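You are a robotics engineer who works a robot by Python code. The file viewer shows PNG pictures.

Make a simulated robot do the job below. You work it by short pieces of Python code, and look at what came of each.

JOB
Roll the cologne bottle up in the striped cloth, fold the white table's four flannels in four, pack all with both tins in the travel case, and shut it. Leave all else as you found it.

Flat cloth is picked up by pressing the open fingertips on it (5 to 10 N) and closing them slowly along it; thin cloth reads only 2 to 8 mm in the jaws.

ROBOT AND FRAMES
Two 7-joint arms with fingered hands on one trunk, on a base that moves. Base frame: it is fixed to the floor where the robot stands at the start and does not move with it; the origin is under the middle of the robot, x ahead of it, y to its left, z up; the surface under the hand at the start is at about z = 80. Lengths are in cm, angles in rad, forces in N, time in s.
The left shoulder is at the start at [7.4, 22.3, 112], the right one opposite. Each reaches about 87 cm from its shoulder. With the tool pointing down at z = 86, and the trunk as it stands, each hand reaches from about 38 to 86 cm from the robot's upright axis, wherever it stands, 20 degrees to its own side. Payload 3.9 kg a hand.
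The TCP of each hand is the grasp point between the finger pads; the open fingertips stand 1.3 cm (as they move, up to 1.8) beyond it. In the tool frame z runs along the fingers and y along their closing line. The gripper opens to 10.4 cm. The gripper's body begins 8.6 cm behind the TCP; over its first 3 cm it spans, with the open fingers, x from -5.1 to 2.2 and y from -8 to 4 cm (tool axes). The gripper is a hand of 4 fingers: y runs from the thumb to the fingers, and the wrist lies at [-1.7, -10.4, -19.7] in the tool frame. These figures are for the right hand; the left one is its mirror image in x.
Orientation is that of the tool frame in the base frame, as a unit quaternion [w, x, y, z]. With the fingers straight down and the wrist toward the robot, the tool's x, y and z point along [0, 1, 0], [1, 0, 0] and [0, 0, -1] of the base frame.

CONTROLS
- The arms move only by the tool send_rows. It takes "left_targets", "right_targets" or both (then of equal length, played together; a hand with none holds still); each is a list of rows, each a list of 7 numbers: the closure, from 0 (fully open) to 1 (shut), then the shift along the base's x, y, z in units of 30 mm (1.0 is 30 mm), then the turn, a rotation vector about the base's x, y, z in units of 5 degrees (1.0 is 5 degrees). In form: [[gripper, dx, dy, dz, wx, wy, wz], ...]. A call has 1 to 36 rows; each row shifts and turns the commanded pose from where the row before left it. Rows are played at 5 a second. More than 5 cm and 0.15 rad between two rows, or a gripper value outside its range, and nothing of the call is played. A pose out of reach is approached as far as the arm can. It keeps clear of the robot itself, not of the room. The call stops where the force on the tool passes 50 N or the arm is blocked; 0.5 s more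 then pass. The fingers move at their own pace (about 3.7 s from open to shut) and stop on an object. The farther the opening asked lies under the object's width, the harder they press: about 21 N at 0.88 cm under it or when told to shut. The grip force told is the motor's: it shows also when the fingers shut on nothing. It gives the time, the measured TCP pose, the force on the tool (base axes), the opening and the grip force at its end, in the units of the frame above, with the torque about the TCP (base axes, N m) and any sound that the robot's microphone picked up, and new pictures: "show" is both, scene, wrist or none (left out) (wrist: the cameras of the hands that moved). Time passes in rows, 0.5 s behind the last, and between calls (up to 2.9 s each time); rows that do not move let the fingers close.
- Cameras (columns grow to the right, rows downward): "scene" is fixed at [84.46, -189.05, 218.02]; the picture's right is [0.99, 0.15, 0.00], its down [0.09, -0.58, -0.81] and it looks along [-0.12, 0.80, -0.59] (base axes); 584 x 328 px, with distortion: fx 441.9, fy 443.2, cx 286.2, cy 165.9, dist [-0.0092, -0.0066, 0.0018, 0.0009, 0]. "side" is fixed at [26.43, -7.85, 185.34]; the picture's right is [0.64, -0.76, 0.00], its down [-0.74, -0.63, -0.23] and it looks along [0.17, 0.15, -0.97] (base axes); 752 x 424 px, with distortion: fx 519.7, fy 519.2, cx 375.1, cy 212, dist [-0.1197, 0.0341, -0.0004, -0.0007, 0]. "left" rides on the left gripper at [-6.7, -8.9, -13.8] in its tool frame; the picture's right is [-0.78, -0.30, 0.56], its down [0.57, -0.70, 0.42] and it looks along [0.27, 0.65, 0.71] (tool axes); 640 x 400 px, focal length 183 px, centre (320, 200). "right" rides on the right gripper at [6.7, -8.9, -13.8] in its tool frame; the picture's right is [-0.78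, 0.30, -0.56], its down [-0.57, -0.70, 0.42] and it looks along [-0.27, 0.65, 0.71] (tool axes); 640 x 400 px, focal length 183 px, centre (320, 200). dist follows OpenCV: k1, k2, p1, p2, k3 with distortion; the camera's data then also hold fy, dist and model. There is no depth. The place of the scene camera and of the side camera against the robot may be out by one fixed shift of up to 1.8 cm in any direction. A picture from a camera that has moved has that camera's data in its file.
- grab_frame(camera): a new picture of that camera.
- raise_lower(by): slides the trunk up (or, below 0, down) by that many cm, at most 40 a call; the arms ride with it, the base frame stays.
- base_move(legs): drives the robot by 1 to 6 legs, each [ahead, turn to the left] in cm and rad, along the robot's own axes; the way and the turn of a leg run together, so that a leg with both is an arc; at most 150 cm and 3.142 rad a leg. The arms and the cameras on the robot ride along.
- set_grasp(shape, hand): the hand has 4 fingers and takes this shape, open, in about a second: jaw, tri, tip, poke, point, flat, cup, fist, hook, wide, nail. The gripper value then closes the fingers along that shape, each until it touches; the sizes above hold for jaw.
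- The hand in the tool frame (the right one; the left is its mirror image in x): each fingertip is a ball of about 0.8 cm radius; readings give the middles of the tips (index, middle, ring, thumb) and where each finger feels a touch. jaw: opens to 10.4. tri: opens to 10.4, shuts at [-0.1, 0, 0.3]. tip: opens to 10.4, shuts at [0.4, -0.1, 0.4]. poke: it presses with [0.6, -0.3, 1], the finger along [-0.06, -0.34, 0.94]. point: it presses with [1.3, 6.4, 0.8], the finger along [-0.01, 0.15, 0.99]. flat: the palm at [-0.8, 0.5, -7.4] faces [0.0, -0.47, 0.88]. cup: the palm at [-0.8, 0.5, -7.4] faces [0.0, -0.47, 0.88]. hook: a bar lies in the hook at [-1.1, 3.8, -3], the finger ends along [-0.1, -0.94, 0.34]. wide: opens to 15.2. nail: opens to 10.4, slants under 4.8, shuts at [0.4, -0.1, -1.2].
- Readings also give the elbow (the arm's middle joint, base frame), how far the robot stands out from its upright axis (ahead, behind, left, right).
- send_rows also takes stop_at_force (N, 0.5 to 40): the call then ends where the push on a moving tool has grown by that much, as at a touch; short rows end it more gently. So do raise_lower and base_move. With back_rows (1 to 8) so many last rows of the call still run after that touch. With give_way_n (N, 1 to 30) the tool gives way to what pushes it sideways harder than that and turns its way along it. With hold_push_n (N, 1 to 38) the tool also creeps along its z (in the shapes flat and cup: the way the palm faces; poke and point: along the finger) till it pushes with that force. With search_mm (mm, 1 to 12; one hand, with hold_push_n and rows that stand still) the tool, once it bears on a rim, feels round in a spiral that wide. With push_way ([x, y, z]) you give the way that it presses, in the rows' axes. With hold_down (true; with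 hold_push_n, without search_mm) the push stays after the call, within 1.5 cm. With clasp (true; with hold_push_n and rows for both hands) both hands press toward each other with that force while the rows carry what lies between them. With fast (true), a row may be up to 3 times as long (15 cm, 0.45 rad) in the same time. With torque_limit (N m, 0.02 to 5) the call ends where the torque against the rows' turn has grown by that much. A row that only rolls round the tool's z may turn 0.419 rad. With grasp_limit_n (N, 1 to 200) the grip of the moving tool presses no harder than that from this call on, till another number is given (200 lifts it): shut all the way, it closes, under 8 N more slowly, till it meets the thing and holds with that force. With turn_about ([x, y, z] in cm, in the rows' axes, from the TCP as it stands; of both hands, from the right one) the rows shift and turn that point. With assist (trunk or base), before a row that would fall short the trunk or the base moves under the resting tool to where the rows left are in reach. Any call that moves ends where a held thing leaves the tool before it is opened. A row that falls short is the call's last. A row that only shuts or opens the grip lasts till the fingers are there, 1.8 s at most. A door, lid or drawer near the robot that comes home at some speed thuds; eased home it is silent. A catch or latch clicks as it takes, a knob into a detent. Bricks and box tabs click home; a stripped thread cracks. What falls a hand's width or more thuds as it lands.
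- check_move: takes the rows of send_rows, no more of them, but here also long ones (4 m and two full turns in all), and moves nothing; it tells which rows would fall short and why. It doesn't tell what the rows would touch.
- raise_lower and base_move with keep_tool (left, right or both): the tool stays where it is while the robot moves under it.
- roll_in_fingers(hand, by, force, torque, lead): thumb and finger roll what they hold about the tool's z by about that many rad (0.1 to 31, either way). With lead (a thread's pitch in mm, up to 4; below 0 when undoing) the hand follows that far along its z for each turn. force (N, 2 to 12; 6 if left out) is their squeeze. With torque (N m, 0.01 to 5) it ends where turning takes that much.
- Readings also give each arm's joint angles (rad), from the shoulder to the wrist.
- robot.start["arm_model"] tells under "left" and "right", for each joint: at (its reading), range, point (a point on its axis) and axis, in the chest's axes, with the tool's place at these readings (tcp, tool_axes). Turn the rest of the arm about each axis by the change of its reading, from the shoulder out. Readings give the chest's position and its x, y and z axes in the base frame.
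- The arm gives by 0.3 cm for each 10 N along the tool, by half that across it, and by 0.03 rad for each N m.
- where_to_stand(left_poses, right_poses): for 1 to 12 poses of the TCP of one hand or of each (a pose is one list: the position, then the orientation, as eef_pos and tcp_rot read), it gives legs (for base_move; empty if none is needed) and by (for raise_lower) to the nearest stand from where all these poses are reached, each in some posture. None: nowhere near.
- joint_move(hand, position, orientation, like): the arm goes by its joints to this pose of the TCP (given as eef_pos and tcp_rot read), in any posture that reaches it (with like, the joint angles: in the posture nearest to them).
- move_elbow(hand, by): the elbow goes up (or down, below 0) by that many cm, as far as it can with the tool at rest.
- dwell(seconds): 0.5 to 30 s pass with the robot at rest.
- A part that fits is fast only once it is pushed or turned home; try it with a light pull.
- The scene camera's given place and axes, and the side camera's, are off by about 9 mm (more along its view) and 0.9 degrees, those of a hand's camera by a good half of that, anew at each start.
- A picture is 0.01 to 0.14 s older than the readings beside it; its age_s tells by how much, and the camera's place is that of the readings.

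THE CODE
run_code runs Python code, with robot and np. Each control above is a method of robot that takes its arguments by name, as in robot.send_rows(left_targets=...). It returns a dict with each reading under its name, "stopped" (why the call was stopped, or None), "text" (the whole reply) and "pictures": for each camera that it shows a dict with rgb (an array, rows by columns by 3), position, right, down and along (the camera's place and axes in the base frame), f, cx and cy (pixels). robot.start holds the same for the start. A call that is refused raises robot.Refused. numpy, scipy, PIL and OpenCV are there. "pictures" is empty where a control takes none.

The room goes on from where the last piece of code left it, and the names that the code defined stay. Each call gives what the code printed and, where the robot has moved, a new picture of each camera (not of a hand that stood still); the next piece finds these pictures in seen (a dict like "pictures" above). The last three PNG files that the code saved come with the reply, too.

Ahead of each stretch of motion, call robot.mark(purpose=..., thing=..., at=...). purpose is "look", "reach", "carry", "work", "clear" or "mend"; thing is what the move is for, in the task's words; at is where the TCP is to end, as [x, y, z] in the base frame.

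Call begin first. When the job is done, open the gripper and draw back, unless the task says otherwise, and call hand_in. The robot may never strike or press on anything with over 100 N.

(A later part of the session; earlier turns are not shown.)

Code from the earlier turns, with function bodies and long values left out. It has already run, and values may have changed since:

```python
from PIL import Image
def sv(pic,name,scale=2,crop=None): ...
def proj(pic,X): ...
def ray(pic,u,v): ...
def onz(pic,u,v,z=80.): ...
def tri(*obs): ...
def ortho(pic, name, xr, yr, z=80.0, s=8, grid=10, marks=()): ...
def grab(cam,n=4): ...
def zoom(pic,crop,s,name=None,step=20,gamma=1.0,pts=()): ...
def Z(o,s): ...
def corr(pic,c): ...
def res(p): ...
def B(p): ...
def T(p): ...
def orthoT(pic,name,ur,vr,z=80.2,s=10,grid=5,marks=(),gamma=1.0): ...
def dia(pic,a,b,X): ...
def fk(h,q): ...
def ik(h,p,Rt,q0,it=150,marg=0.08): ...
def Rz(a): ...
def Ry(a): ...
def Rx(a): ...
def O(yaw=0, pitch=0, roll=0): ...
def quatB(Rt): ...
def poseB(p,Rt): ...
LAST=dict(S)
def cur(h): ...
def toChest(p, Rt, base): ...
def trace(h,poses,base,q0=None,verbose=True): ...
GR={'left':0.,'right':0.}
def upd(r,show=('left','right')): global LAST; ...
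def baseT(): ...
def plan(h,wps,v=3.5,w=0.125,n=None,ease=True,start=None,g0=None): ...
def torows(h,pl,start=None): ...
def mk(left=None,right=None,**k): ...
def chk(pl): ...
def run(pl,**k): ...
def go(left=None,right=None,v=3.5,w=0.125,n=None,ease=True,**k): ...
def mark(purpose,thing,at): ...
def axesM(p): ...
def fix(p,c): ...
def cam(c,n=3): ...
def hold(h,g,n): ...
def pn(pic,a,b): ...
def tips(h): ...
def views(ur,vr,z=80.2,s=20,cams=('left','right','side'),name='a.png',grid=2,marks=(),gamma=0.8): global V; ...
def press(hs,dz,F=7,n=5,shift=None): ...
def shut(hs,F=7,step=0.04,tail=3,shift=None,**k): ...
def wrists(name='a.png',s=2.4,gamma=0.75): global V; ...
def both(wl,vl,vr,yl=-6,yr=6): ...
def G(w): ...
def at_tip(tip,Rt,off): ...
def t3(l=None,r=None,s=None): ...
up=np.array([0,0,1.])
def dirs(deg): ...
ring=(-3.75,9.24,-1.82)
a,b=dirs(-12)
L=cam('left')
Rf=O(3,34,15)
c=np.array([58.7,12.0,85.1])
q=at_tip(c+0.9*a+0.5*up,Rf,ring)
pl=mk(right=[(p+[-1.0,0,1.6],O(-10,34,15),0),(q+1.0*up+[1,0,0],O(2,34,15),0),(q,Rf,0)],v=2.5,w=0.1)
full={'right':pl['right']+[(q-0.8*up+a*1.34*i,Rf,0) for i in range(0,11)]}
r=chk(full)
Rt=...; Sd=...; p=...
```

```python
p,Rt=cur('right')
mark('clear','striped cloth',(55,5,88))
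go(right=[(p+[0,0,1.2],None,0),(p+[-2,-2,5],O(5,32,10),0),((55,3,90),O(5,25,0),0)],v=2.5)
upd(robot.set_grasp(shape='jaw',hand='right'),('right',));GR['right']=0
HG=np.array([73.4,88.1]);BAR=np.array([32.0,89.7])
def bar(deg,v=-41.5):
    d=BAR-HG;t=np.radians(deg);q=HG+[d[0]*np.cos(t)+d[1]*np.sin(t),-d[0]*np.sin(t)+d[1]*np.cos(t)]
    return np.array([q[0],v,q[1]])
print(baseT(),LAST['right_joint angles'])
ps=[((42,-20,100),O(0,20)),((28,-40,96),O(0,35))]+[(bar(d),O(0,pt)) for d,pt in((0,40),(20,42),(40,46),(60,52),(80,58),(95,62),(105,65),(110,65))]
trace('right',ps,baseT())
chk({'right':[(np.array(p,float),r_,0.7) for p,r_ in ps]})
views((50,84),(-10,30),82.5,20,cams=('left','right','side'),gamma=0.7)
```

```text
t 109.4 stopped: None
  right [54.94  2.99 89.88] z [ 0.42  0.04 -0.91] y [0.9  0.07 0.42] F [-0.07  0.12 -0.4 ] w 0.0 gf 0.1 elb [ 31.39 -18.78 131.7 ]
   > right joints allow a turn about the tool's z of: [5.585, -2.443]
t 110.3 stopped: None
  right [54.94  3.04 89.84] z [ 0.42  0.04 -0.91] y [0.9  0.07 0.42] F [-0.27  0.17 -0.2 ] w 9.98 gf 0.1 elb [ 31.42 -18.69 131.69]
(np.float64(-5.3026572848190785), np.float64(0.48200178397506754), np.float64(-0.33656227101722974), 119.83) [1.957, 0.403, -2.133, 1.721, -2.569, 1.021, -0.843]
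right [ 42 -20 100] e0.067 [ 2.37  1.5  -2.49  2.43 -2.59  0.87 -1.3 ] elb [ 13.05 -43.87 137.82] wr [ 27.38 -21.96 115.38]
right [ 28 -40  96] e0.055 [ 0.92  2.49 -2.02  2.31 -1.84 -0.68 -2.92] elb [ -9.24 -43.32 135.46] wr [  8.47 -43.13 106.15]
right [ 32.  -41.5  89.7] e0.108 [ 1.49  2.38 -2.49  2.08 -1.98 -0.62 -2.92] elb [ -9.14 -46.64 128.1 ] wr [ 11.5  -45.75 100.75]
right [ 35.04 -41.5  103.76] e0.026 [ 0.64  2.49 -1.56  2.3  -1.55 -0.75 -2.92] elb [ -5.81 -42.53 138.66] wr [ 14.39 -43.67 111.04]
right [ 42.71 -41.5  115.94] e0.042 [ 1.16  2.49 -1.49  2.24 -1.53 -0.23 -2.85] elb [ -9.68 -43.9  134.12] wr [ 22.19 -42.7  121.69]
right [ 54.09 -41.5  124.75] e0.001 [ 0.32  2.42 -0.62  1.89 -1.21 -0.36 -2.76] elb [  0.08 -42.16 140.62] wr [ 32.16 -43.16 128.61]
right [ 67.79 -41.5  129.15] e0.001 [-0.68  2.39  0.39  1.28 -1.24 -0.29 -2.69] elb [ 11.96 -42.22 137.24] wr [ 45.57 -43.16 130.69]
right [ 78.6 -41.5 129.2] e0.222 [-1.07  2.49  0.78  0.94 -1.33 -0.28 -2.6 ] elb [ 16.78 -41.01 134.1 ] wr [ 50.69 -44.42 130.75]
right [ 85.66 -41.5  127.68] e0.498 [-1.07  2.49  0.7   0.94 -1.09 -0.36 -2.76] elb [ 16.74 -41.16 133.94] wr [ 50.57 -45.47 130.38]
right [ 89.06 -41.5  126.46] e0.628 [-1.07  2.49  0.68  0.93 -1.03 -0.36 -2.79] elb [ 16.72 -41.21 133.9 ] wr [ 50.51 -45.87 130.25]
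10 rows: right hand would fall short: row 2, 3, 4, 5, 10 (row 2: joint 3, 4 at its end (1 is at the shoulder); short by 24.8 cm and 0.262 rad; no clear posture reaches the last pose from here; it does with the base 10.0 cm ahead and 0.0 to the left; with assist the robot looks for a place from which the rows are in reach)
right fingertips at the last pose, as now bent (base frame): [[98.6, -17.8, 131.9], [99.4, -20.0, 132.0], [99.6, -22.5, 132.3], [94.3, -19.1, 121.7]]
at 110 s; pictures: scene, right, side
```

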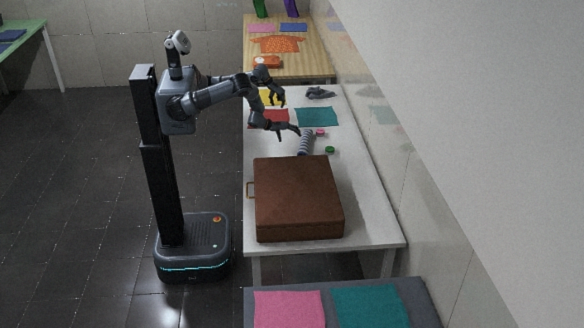

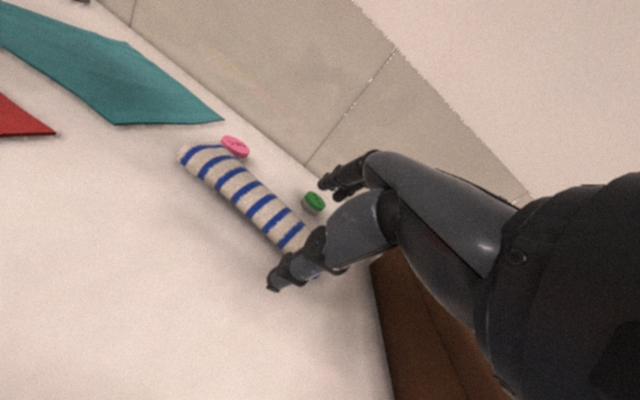

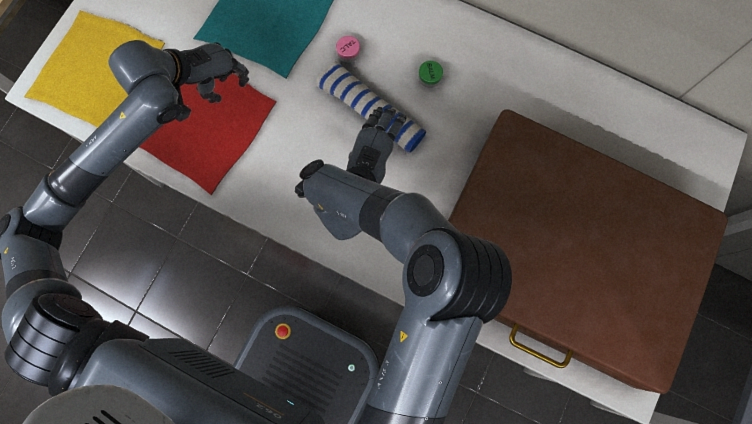

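```python
mark('reach','red flannel',(56,42,85))
pl=mk(left=[((50,20,98),O(-8,0),0.3)],right=[((50,-12,98),O(8,0),0.3)])
r=chk(pl)
if 'every row' in r['text']:
    run(pl)
    upd(robot.set_grasp(shape='jaw',hand='left'),('left',));GR['left']=0
    V={c:cam(c,4) for c in('left','right','side')}
    zoom(V['side'],(290,20,460,190),8,'a.png',20,0.8)
    zoom(V['left'],(280,20,520,220),5,'b.png',20,0.8)
    zoom(V['right'],(130,40,370,240),5,'c.png',20,0.8)
    print(LAST['right_joint angles'],LAST['left_joint angles'],LAST['stands out'])
```

```text
7 rows: every row is in reach
left fingertips at the last pose, as now bent (base frame): [[46.8, 30.4, 97.5], [43.6, 32.1, 102.6], [43.0, 34.0, 103.4], [41.1, 30.8, 97.7]]
right fingertips at the last pose, as now bent (base frame): [[56.6, 3.4, 97.8], [57.7, 1.2, 97.6], [58.6, -1.0, 98.1], [46.3, -0.9, 97.6]]
t 112.2 stopped: None
  left [49.98 19.91 97.97] z [ 0.  0. -1.] y [ 0.99 -0.14  0.  ] F [-0.03  0.32  0.  ] w 7.49 gf 0.2 elb [ 14.9   42.31 102.18]
  right [ 50.05 -11.96  98.01] z [ 0.01 -0.   -1.  ] y [0.99 0.15 0.01] F [-0.07 -0.29  0.  ] w 7.39 gf 0.1 elb [ 22.93 -35.88 139.  ]
   > left joints allow a turn about the tool's z of: [3.84, -0.873]
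   > right joints allow a turn about the tool's z of: [5.585, -0.175]
t 113.1 stopped: None
  left [50.03 19.97 98.  ] z [ 0.  0. -1.] y [ 0.99 -0.14  0.  ] F [0.07 0.29 0.4 ] w 9.38 gf 0.1 elb [ 14.9   42.31 102.18]
[2.169, 1.093, -2.281, 1.922, -1.799, 0.572, -1.906] [0.368, 0.817, -0.384, 2.217, 0.595, -1.52, 0.684] [63.0, 24.0, 50.0, 44.0]
at 114 s; pictures: scene, right, left, side, a.png, b.png, c.png
```

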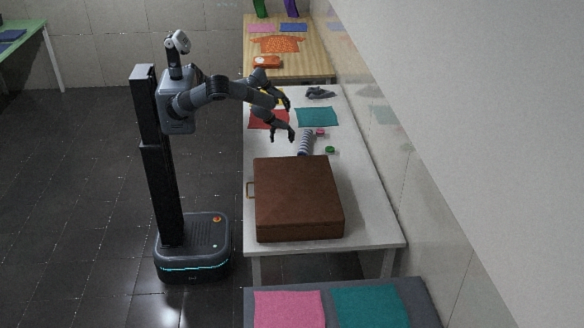

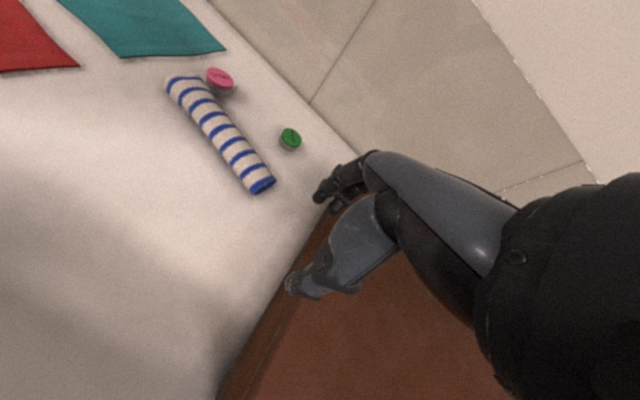

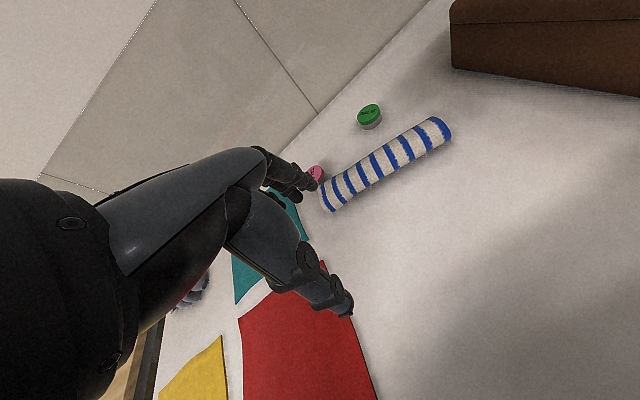

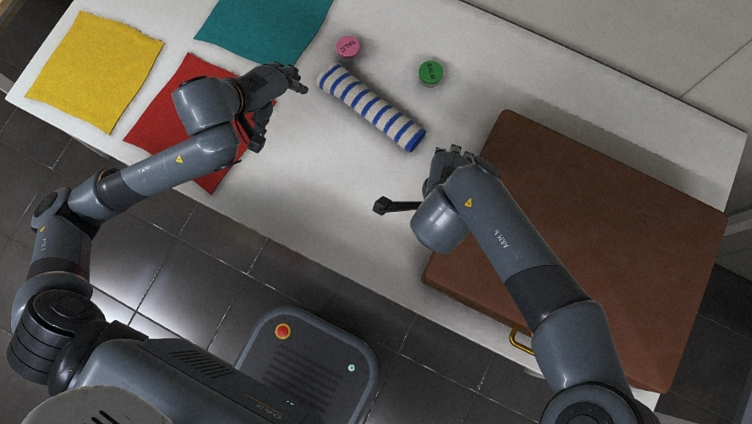

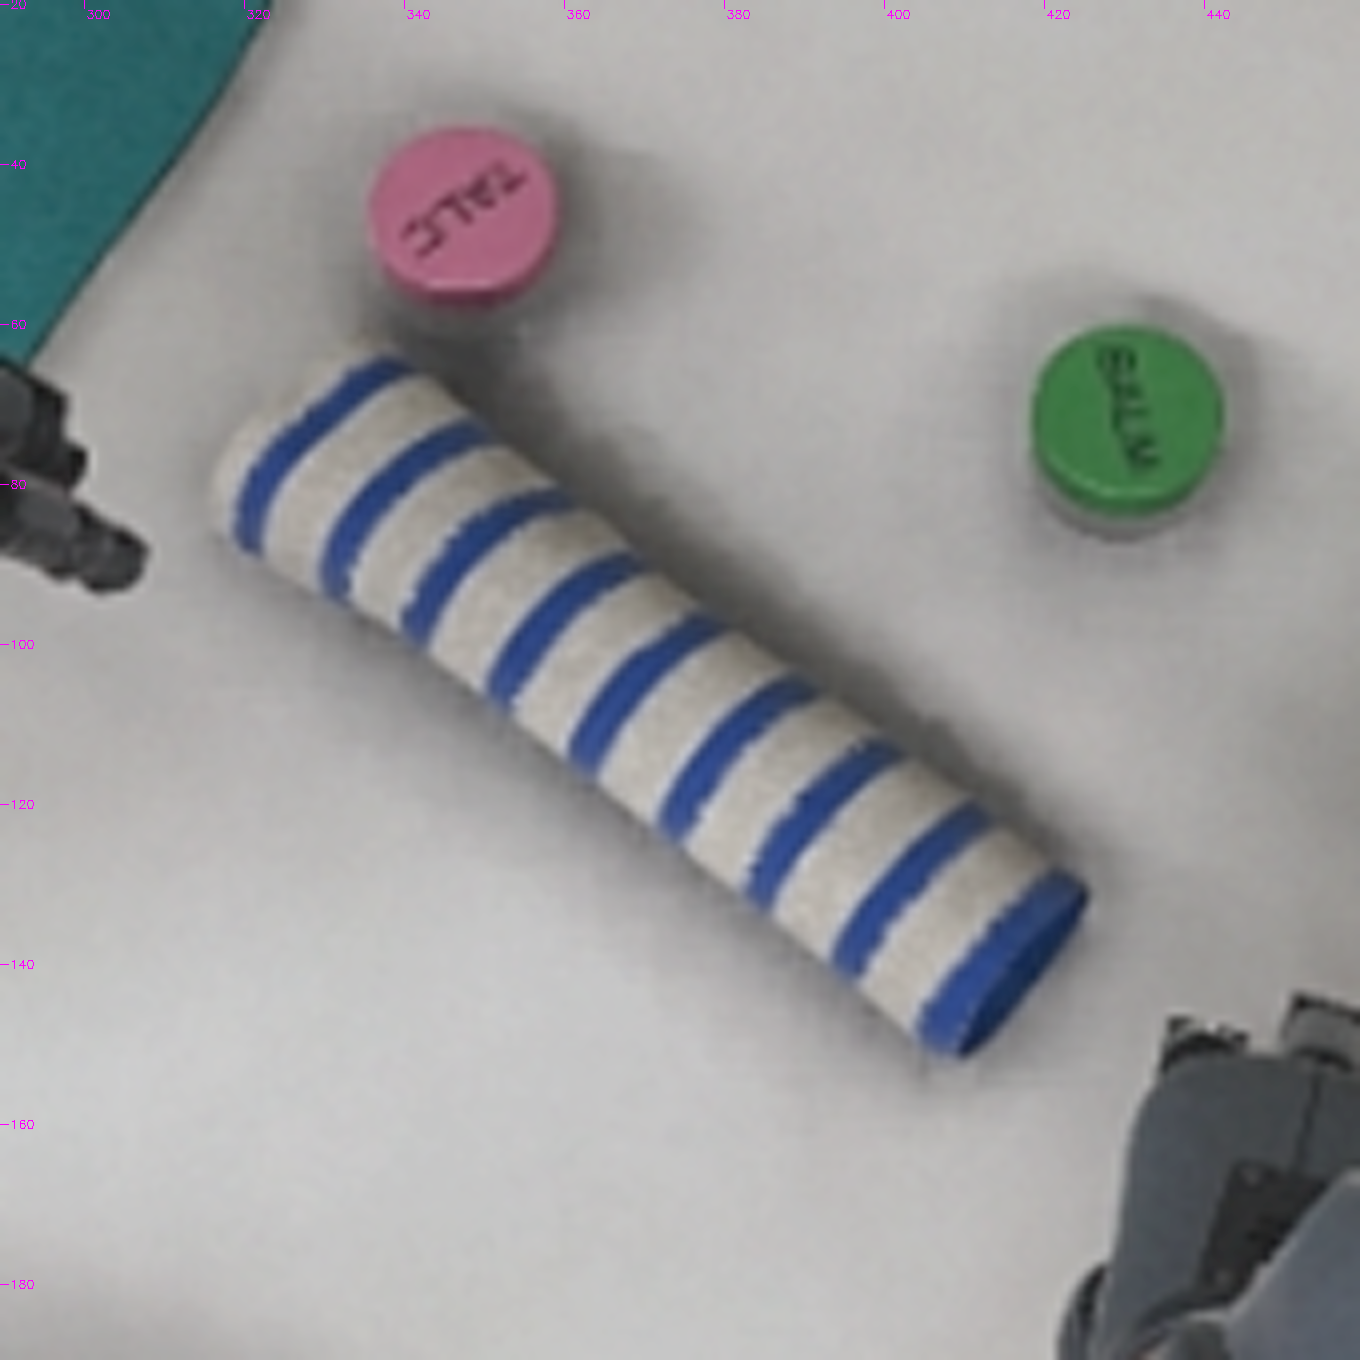

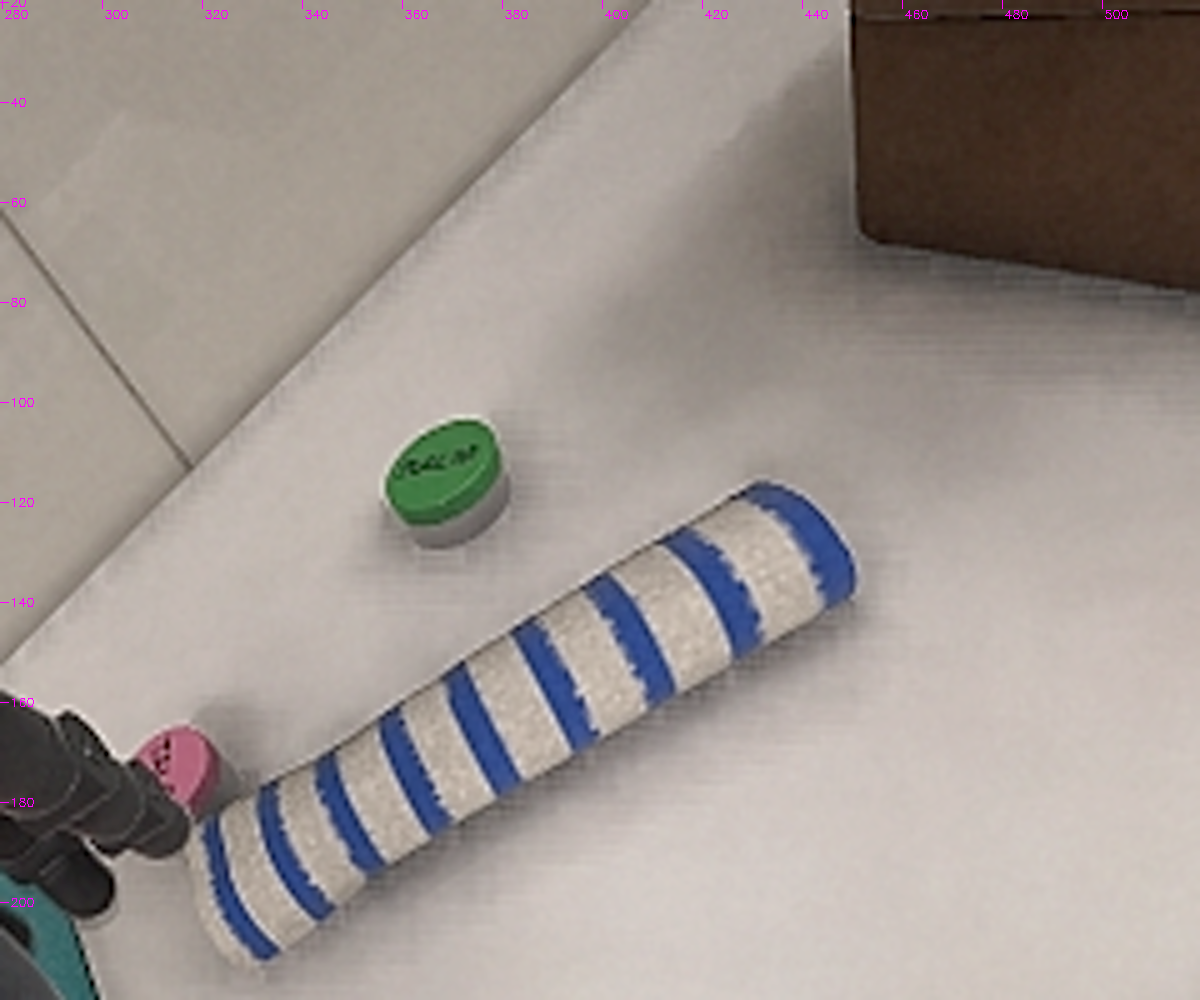

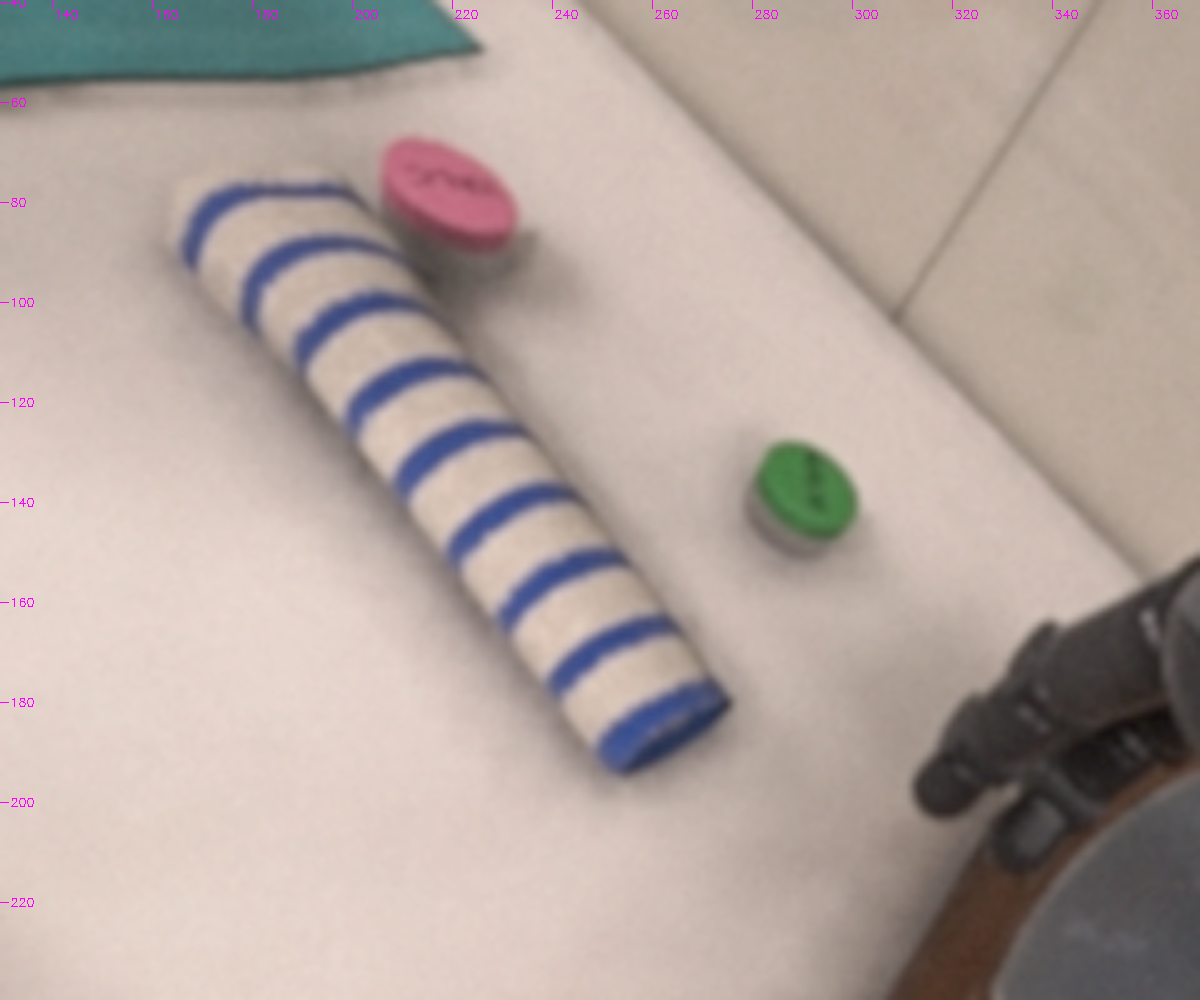

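```python
def baseT():
    p=T(LAST['chest position']);x=T(LAST['chest axes'][0]);return (float(p[0]),float(p[1]),float(np.degrees(np.arctan2(x[1],x[0]))),float(p[2]))
def legs_to(u,v,hd,back=False):
    u0,v0,h0,_=baseT();d=np.hypot(u-u0,v-v0);wrap=lambda x:(x+180)%360-180
    if d<1:return [[0,float(np.radians(wrap(hd-h0)))]]
    th=np.degrees(np.arctan2(v-v0,u-u0))+(180 if back else 0)
    L=[[0,float(np.radians(wrap(th-h0)))],[float(-d if back else d),0],[0,float(np.radians(wrap(hd-th)))]]
    return [l for l in L if abs(l[0])>0 or abs(l[1])>0.01]
L=legs_to(-4,56,-12);print(L)
upd(robot.base_move(legs=L));print(baseT())
V={c:cam(c,4) for c in('left','right','side')}
Image.fromarray(np.vstack([orthoT(V[c],None,(28,100),(10,92),80.4,9,5,(),0.8) for c in V])).save('a.png')
wrists('b.png')
```

```text
[[0, 1.5600087019171787], [55.40340160562452, 0], [0, -1.7646664456407375]]
t 127.8 stopped: None
  left [56.   61.57 98.03] z [ 0.  0. -1.] y [ 0.93 -0.37  0.  ] F [-0.12 -0.07  0.  ] w 9.41 gf 0.2 elb [ 27.02  91.32 102.19]
  right [48.51 30.46 97.98] z [ 0.  0. -1.] y [ 1.   -0.09  0.  ] F [ 0.15 -0.24 -0.1 ] w 7.33 gf 0.0 elb [ 16.58  13.42 138.9 ]
(-1.927700527409726, 55.42565534729043, -13.743770551871473, 120.08)
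at 131 s; pictures: scene, right, left, side, a.png, b.png
```

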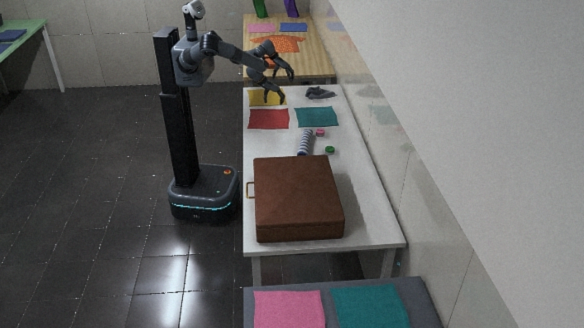

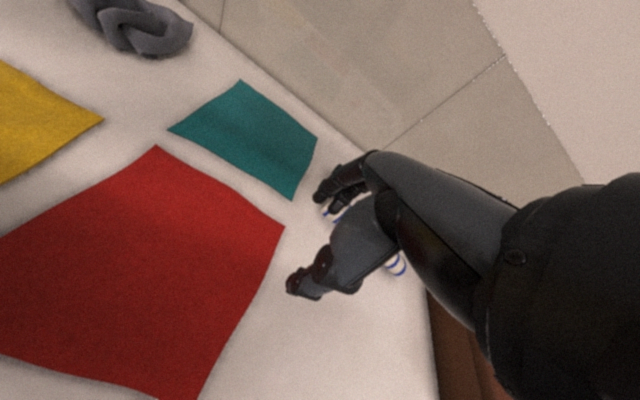

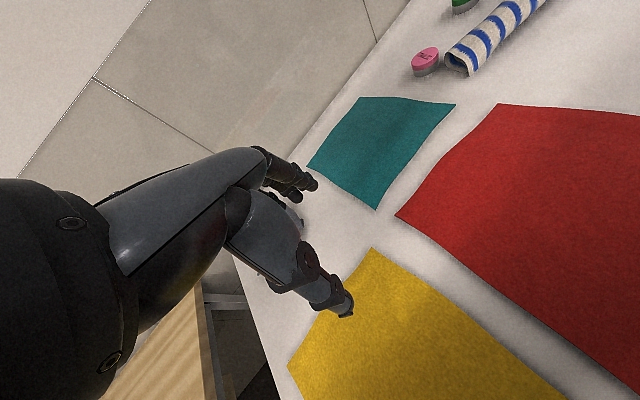

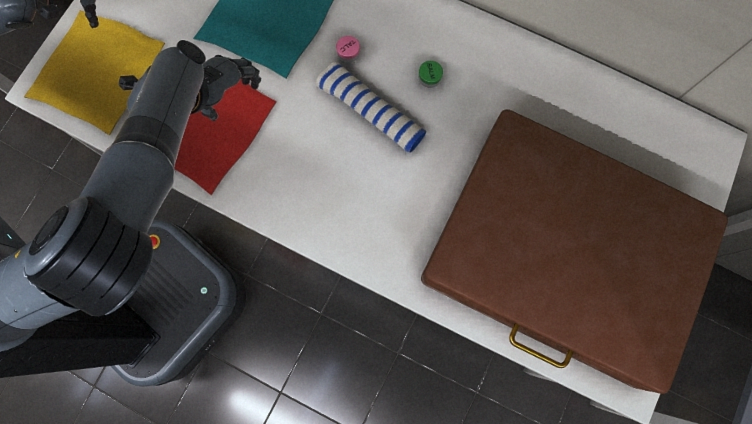

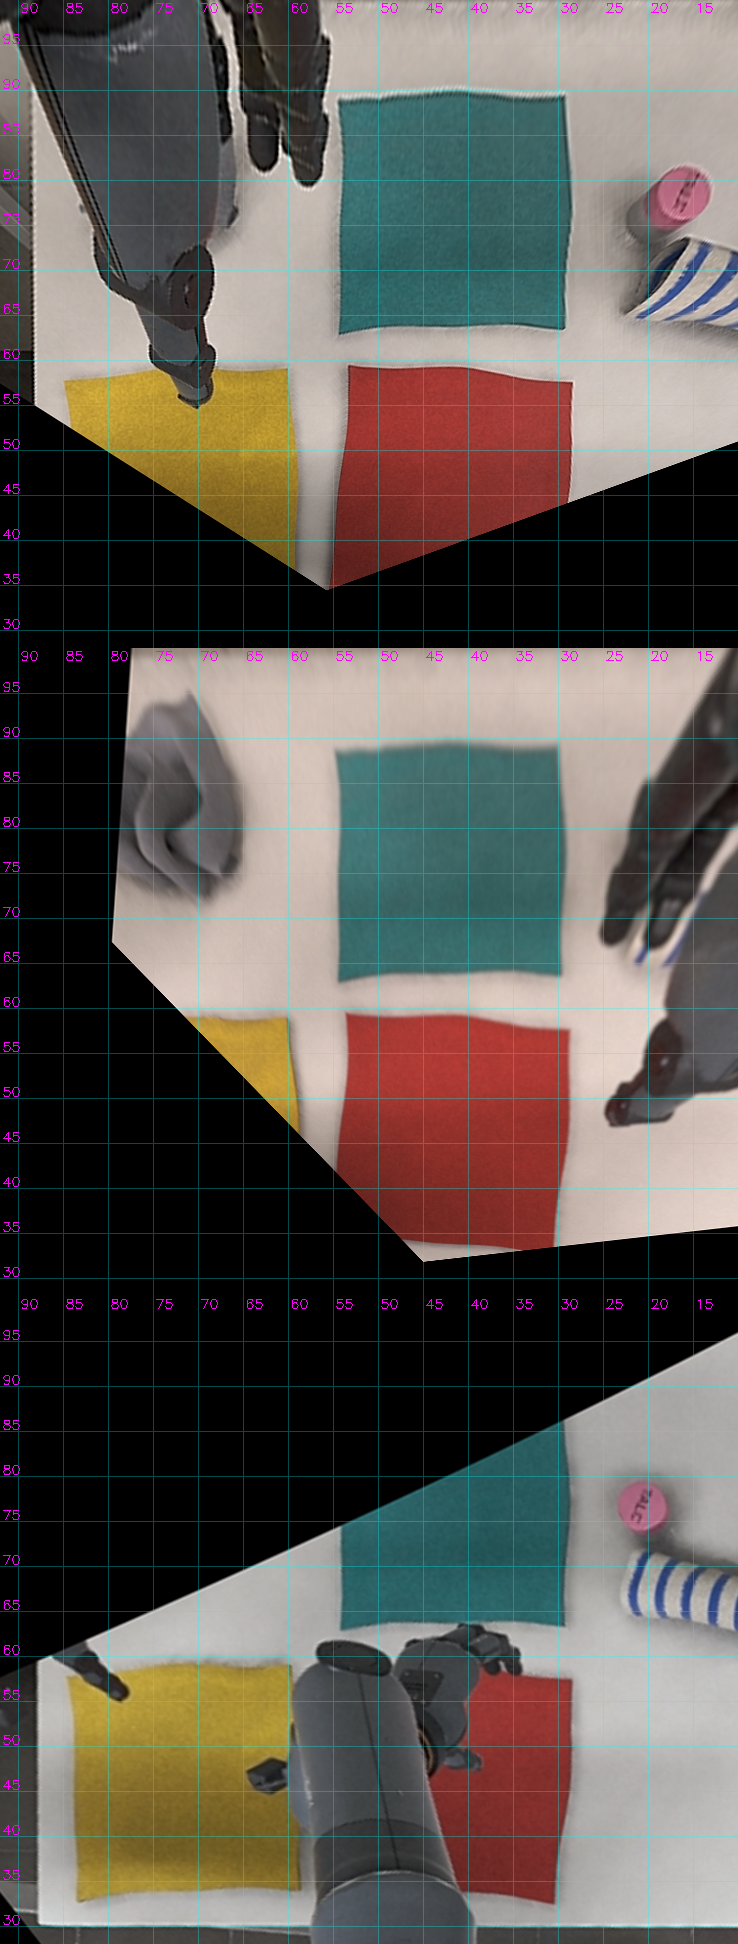

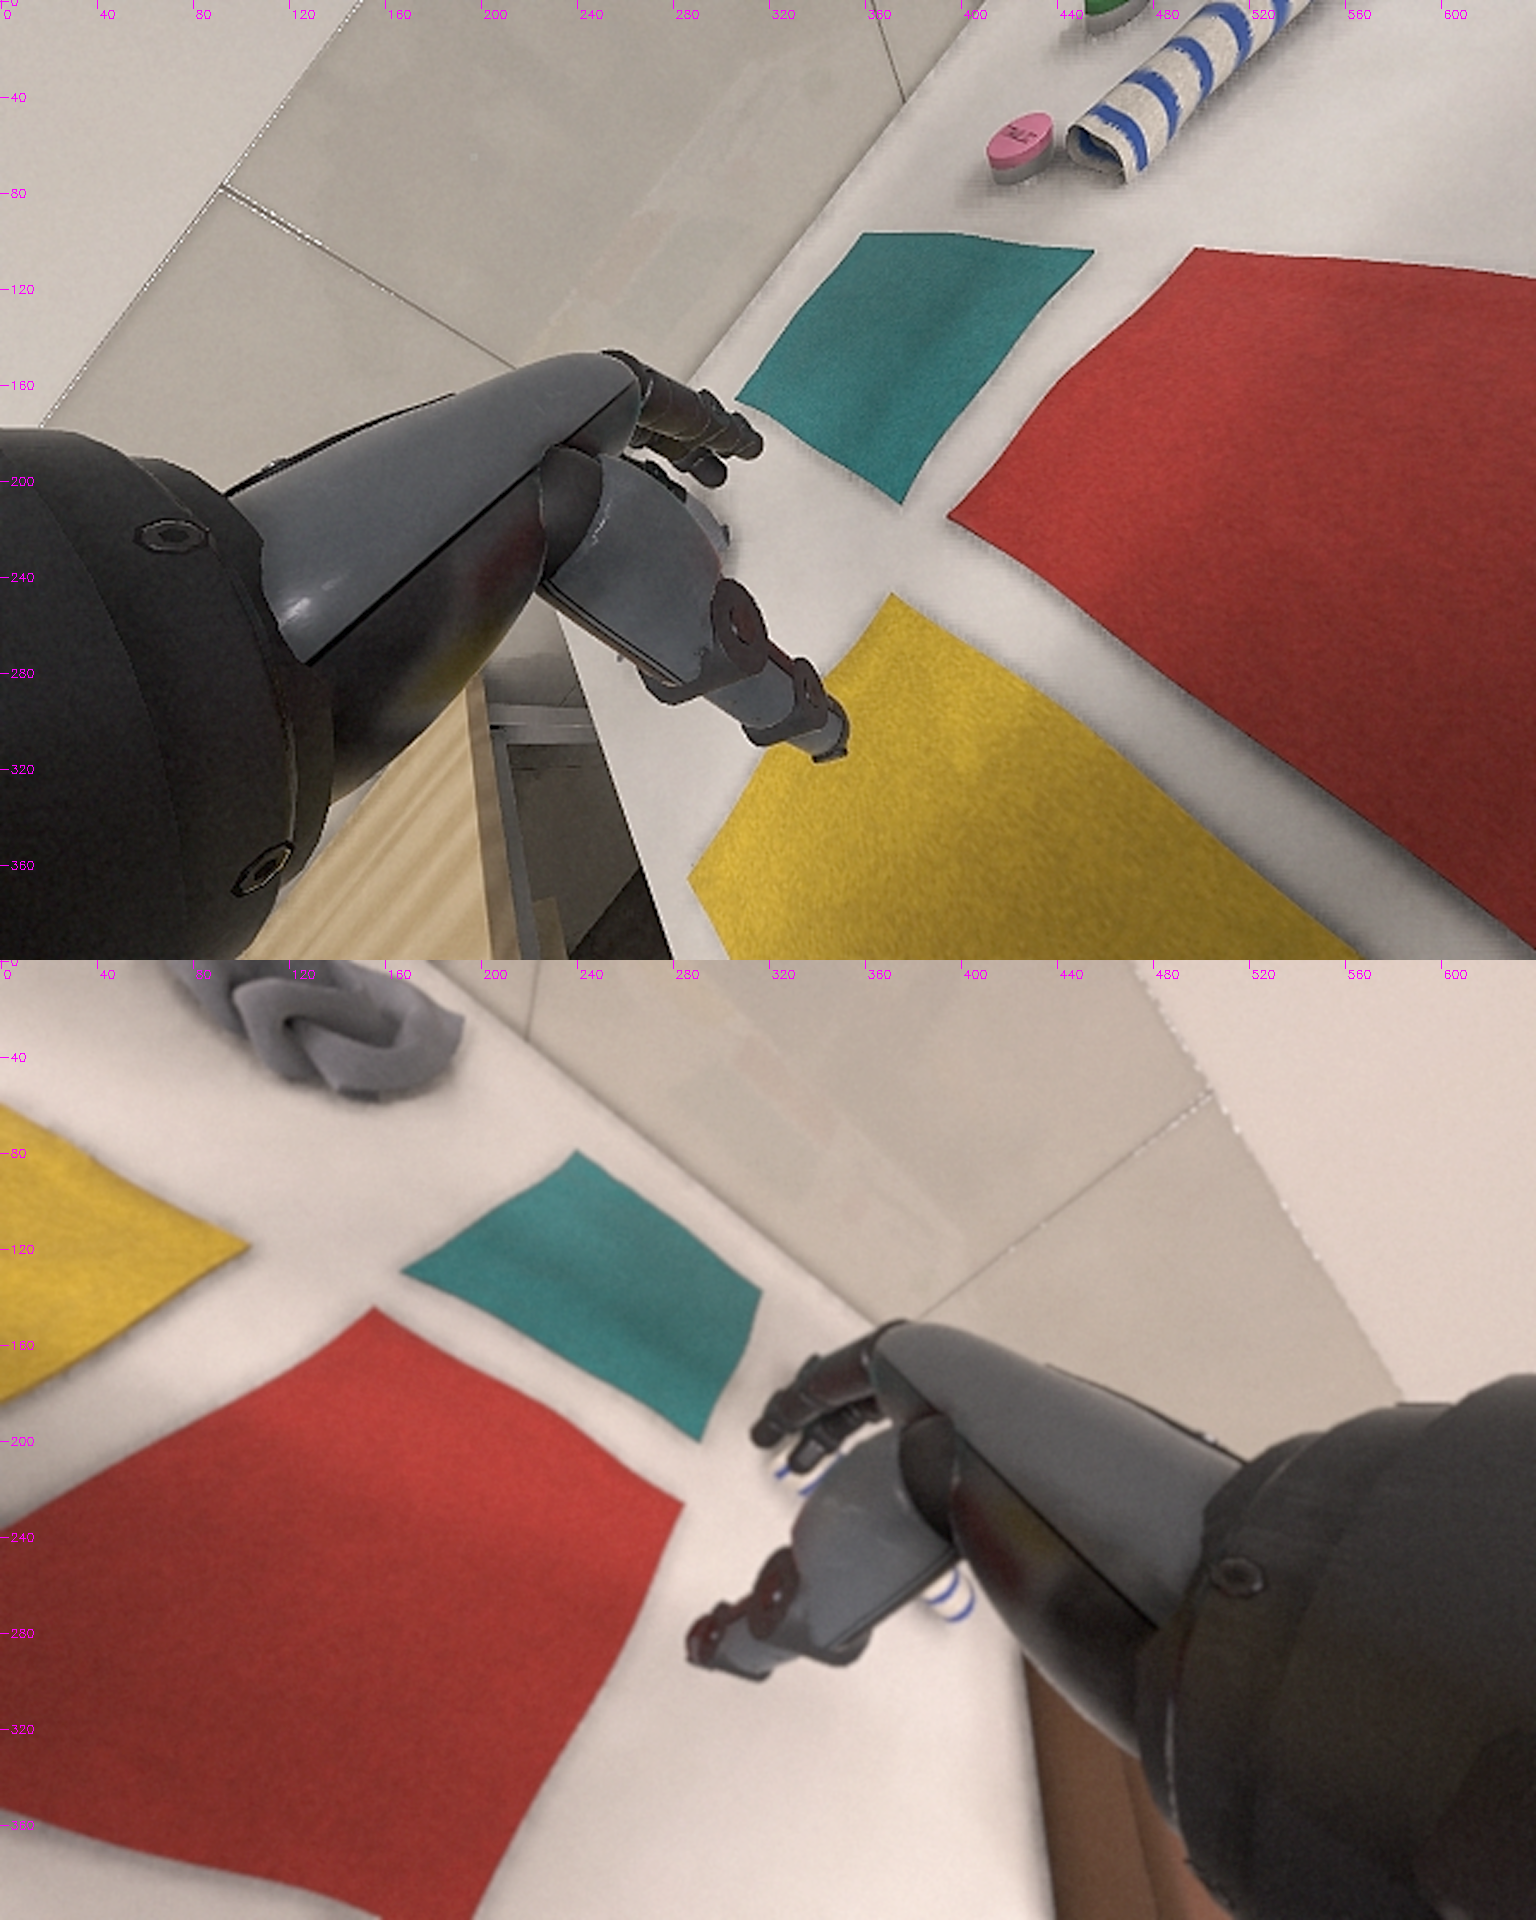

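```python
bs=baseT()
tgt=(np.array([53.,31.5,95]),O(2,0))
pc,Rc=toChest(*tgt,bs)
q1,e=ik('right',pc,Rc,[0.45,0.8,-0.4,2.0,0.6,-1.5,0.7]);print(q1,e)
q0=np.array(LAST['right_joint angles'])
for t in np.linspace(0,1,11):
    x,Rm,P_,_=fk('right',q0+(q1-q0)*t);W_=lambda y:y@Rz(bs[2]).T+[bs[0],bs[1],bs[3]]
    print(round(t,1),W_(x),(Rz(bs[2])@Rm)[:,2],'elb',W_(P_[3]),'wr',W_(P_[5]))
trace('right',[((55.5,31.6,81.5),O(2)),((46,32,89),O(2,12)),((36,33,82.5),O(2,28)),((40,52,84),O(86,0)),((40,34,83),O(86,28))],bs,q1)
trace('left',[((56.5,50.5,81.5),O(-10)),((47,51,89),O(-10,12)),((37,52,82.5),O(-10,28)),((40,33,84),O(-94,0)),((40,52,83),O(-94,28))],bs);
```

```text
[ 0.57  0.63 -0.61  1.98  0.51 -1.44  0.65] 8.493086085265921e-08
0.0 [48.48 30.51 98.05] [ 0.  0. -1.] elb [ 16.52  13.44 138.97] wr [ 37.83  29.69 117.65]
0.1 [47.05 43.91 98.68] [-0.05  0.52 -0.85] elb [ 18.96  13.27 136.05] wr [ 37.59  34.26 116.45]
0.2 [ 46.39  54.32 103.63] [-0.03  0.89 -0.45] elb [ 20.92  13.08 132.67] wr [ 37.22  38.21 116.07]
0.3 [ 47.61  60.09 110.88] [0.12 0.99 0.06] elb [ 22.32  12.89 128.93] wr [ 36.97  41.26 116.43]
0.4 [ 50.92  60.72 117.69] [0.4  0.79 0.46] elb [ 23.11  12.75 124.92] wr [ 37.08  43.2  117.32]
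0.5 [ 55.45  56.98 121.59] [0.71 0.39 0.58] elb [ 23.24  12.67 120.74] wr [ 37.67  43.86 118.41]
0.6 [ 59.67  50.59 121.25] [ 0.92 -0.05  0.39] elb [ 22.68  12.69 116.53] wr [ 38.7   43.18 119.29]
0.7 [ 62.06  43.59 116.83] [ 0.93 -0.37 -0.04] elb [ 21.45  12.85 112.37] wr [ 40.03  41.21 119.59]
0.8 [ 61.68  37.64 109.73] [ 0.72 -0.46 -0.52] elb [ 19.56  13.17 108.39] wr [ 41.37  38.1  119.  ]
0.9 [ 58.45  33.6  101.89] [ 0.37 -0.31 -0.88] elb [ 17.03  13.68 104.69] wr [ 42.36  34.09 117.36]
1.0 [53.  31.5 95. ] [ 0.  0. -1.] elb [ 13.93  14.4  101.38] wr [ 42.62  29.45 114.66]
right [55.5 31.6 81.5] e0.000 [ 0.46  0.48 -0.69  1.67  0.33 -1.13  0.58] elb [12.28 18.21 97.56] wr [ 45.12  29.55 101.16]
right [46 32 89] e0.000 [ 0.11  0.61 -0.61  2.21  0.1  -1.15  0.64] elb [ 1.44 16.08 95.86] wr [ 31.76  29.82 106.06]
right [36.  33.  82.5] e0.000 [-0.51  0.55 -0.59  2.2  -0.59 -0.47  0.83] elb [-15.83  22.62  97.07] wr [17.62 30.67 94.96]
right [40 52 84] e0.000 [ 0.98  0.74 -1.31  1.99  1.36 -0.86 -0.4 ] elb [ 20.58  13.32 109.75] wr [ 40.95  41.46 103.66]
right [40 34 83] e0.000 [ 0.5   1.   -0.75  1.7   2.21 -1.09 -1.48] elb [  8.01   7.43 106.59] wr [40.39 15.47 95.45]
left [56.5 50.5 81.5] e0.000 [ 0.42  0.49 -0.8   1.77  0.09 -1.32  1.03] elb [26.71 82.28 96.89] wr [ 46.51  53.96 101.16]
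left [47 51 89] e0.000 [ 0.2   0.53 -0.89  2.2  -0.27 -1.48  1.11] elb [20.85 85.5  94.93] wr [ 33.21  55.13 106.06]
left [37.  52.  82.5] e0.000 [-0.06  0.66 -1.2   2.12 -0.98 -1.29  1.55] elb [13.11 90.64 95.5 ] wr [19.12 56.85 94.95]
left [40 33 84] e0.000 [ 1.09  0.6  -1.42  1.85  1.08 -0.75  0.12] elb [ 38.73  77.66 110.51] wr [ 42.4   43.3  103.66]
left [40 52 83] e0.000 [ 0.46  1.23 -0.97  2.12  2.14 -0.44 -1.24] elb [ 26.94  97.58 110.88] wr [42.96 70.29 95.45]
at 131 s; pictures: none, as the robot has not moved
```

```python
def fold_path(p0,p1,R0f,hmax,pitch1,zend):
    """arc from pinch p0 to end p1 (xy); R0f(pitch) gives the orientation"""
    p0=np.array(p0,float);p1=np.array([p1[0],p1[1],p0[2]]);w=[]
    for t in (0.17,0.34,0.5,0.66,0.83,1.0):
        s=(1-np.cos(np.pi*t))/2*0.8+0.2*t
        q=p0+(p1-p0)*s;q[2]=p0[2]+hmax*np.sin(np.pi*t)**0.9*(t<1)+(zend-p0[2])*t
        w.append((q,R0f(pitch1*t),1))
    return w
a,b=dirs(-4.1)
W=4.4
PL=np.array([59.0,50.6,81.6])-a*(W/2+0.85+0.2);PR=np.array([57.85,31.6,81.6])-a*(W/2+0.85+0.2)
wl=[(PL+[0,0,6],O(-10),G(W)),(PL,O(-10),G(W))]+fold_path(PL,PL-a*18.5,lambda p:O(-10,p),6.5,25,82.5)
wr=[(PR+[0,0,6],O(2),G(W)),(PR,O(2),G(W))]+fold_path(PR,PR-a*18.5,lambda p:O(2,p),6.5,25,82.5)
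print(PL,PR)
r=chk({'left':wl,'right':wr})
trace('right',[(p,r_) for p,r_,g in wr],bs);
```

```text
[55.76 50.83 81.6 ] [54.61 31.83 81.6 ]
8 rows: every row is in reach
left fingertips at the last pose, as now bent (base frame): [[29.7, 58.5, 84.7], [29.6, 60.8, 84.6], [29.4, 63.2, 85.0], [18.7, 59.1, 79.8]]
right fingertips at the last pose, as now bent (base frame): [[31.2, 42.8, 84.0], [31.7, 40.7, 84.0], [32.2, 38.5, 84.4], [23.6, 39.6, 80.3]]
right [54.61 31.83 87.6 ] e0.000 [ 1.9   0.78 -2.28  1.57 -1.85  0.35 -1.93] elb [ 24.63  17.66 132.6 ] wr [ 44.22  29.79 107.26]
right [54.61 31.83 81.6 ] e0.000 [ 1.78  0.68 -2.27  1.48 -2.07  0.33 -1.7 ] elb [ 26.72  18.93 128.67] wr [ 44.22  29.78 101.26]
right [52.95 31.95 85.29] e0.000 [ 1.87  0.78 -2.25  1.69 -2.35  0.43 -1.43] elb [ 24.89  17.52 131.79] wr [ 41.14  29.85 104.12]
right [49.53 32.2  87.68] e0.000 [ 1.91  0.9  -2.22  1.94 -2.59  0.59 -1.24] elb [ 22.45  15.19 133.41] wr [ 36.35  30.05 105.57]
right [45.38 32.49 88.55] e0.001 [ 1.78  1.1  -2.08  2.16 -2.74  0.77 -1.28] elb [ 18.82  10.47 131.03] wr [ 31.01  30.31 105.49]
right [41.24 32.79 87.97] e0.001 [ 0.22  1.09 -0.56  2.29 -2.78  0.95 -2.27] elb [  1.14   6.37 106.47] wr [ 25.72  30.55 103.86]
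right [37.81 33.04 85.89] e0.031 [-0.34  0.61 -0.19  2.32 -2.78  0.8  -2.92] elb [-11.07  18.22  96.79] wr [ 21.26  29.8  100.79]
right [36.16 33.16 82.5 ] e0.066 [-0.44  0.66 -0.21  2.26 -2.78  0.55 -2.92] elb [-14.05  18.11  98.39] wr [18.74 28.86 96.36]
at 133 s; pictures: scene, side
```

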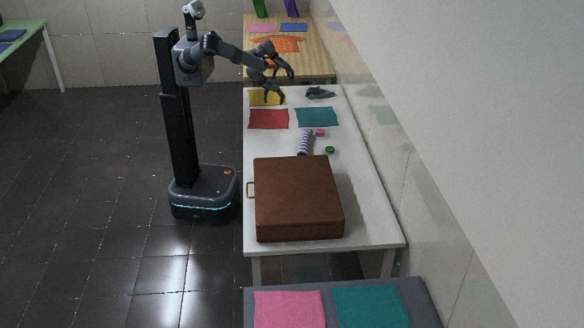

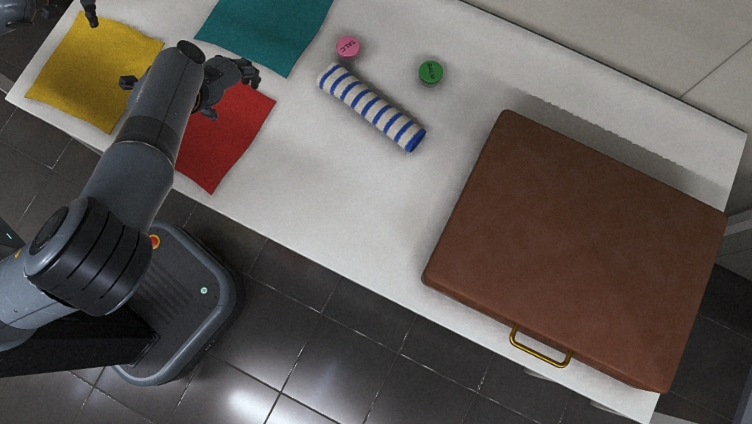

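```python
mark('reach','red flannel',PL)
go(left=[(PL+[0,1.5,7],O(-12),0.4),(PL+[0,0,2.2],O(-10),G(W))],right=[(PR+[-1,0,7],O(2),0.5),(PR+[0,0,2.2],O(2),G(W))],v=3)
print(tips('left'),tips('right'))
views((44,68),(24,58),80.4,22,cams=('left','right'),marks=list(tips('left'))+list(tips('right')))
```

```text
t 135.9 stopped: None
  left [55.8  50.85 83.84] z [ 0.  0. -1.] y [ 0.98 -0.17  0.  ] F [-0.03  0.32  0.  ] w 4.26 gf 0.1 elb [27.08 83.09 97.39]
  right [54.55 31.87 83.81] z [ 0. -0. -1.] y [1.   0.03 0.  ] F [-0.22 -0.05 -0.1 ] w 4.42 gf 0.0 elb [ 24.95  15.85 128.19]
   > left joints allow a turn about the tool's z of: [4.014, -0.698]
   > right joints allow a turn about the tool's z of: [2.443, -0.175]
[[58.55 49.53 83.46]
 [58.82 51.42 83.42]
 [59.32 53.43 83.81]
 [52.85 51.35 83.57]] [[57.52 32.84 83.38]
 [57.53 30.86 83.48]
 [57.67 28.74 83.81]
 [51.58 31.74 83.49]]
at 136 s; pictures: scene, right, left, side, a.png
```

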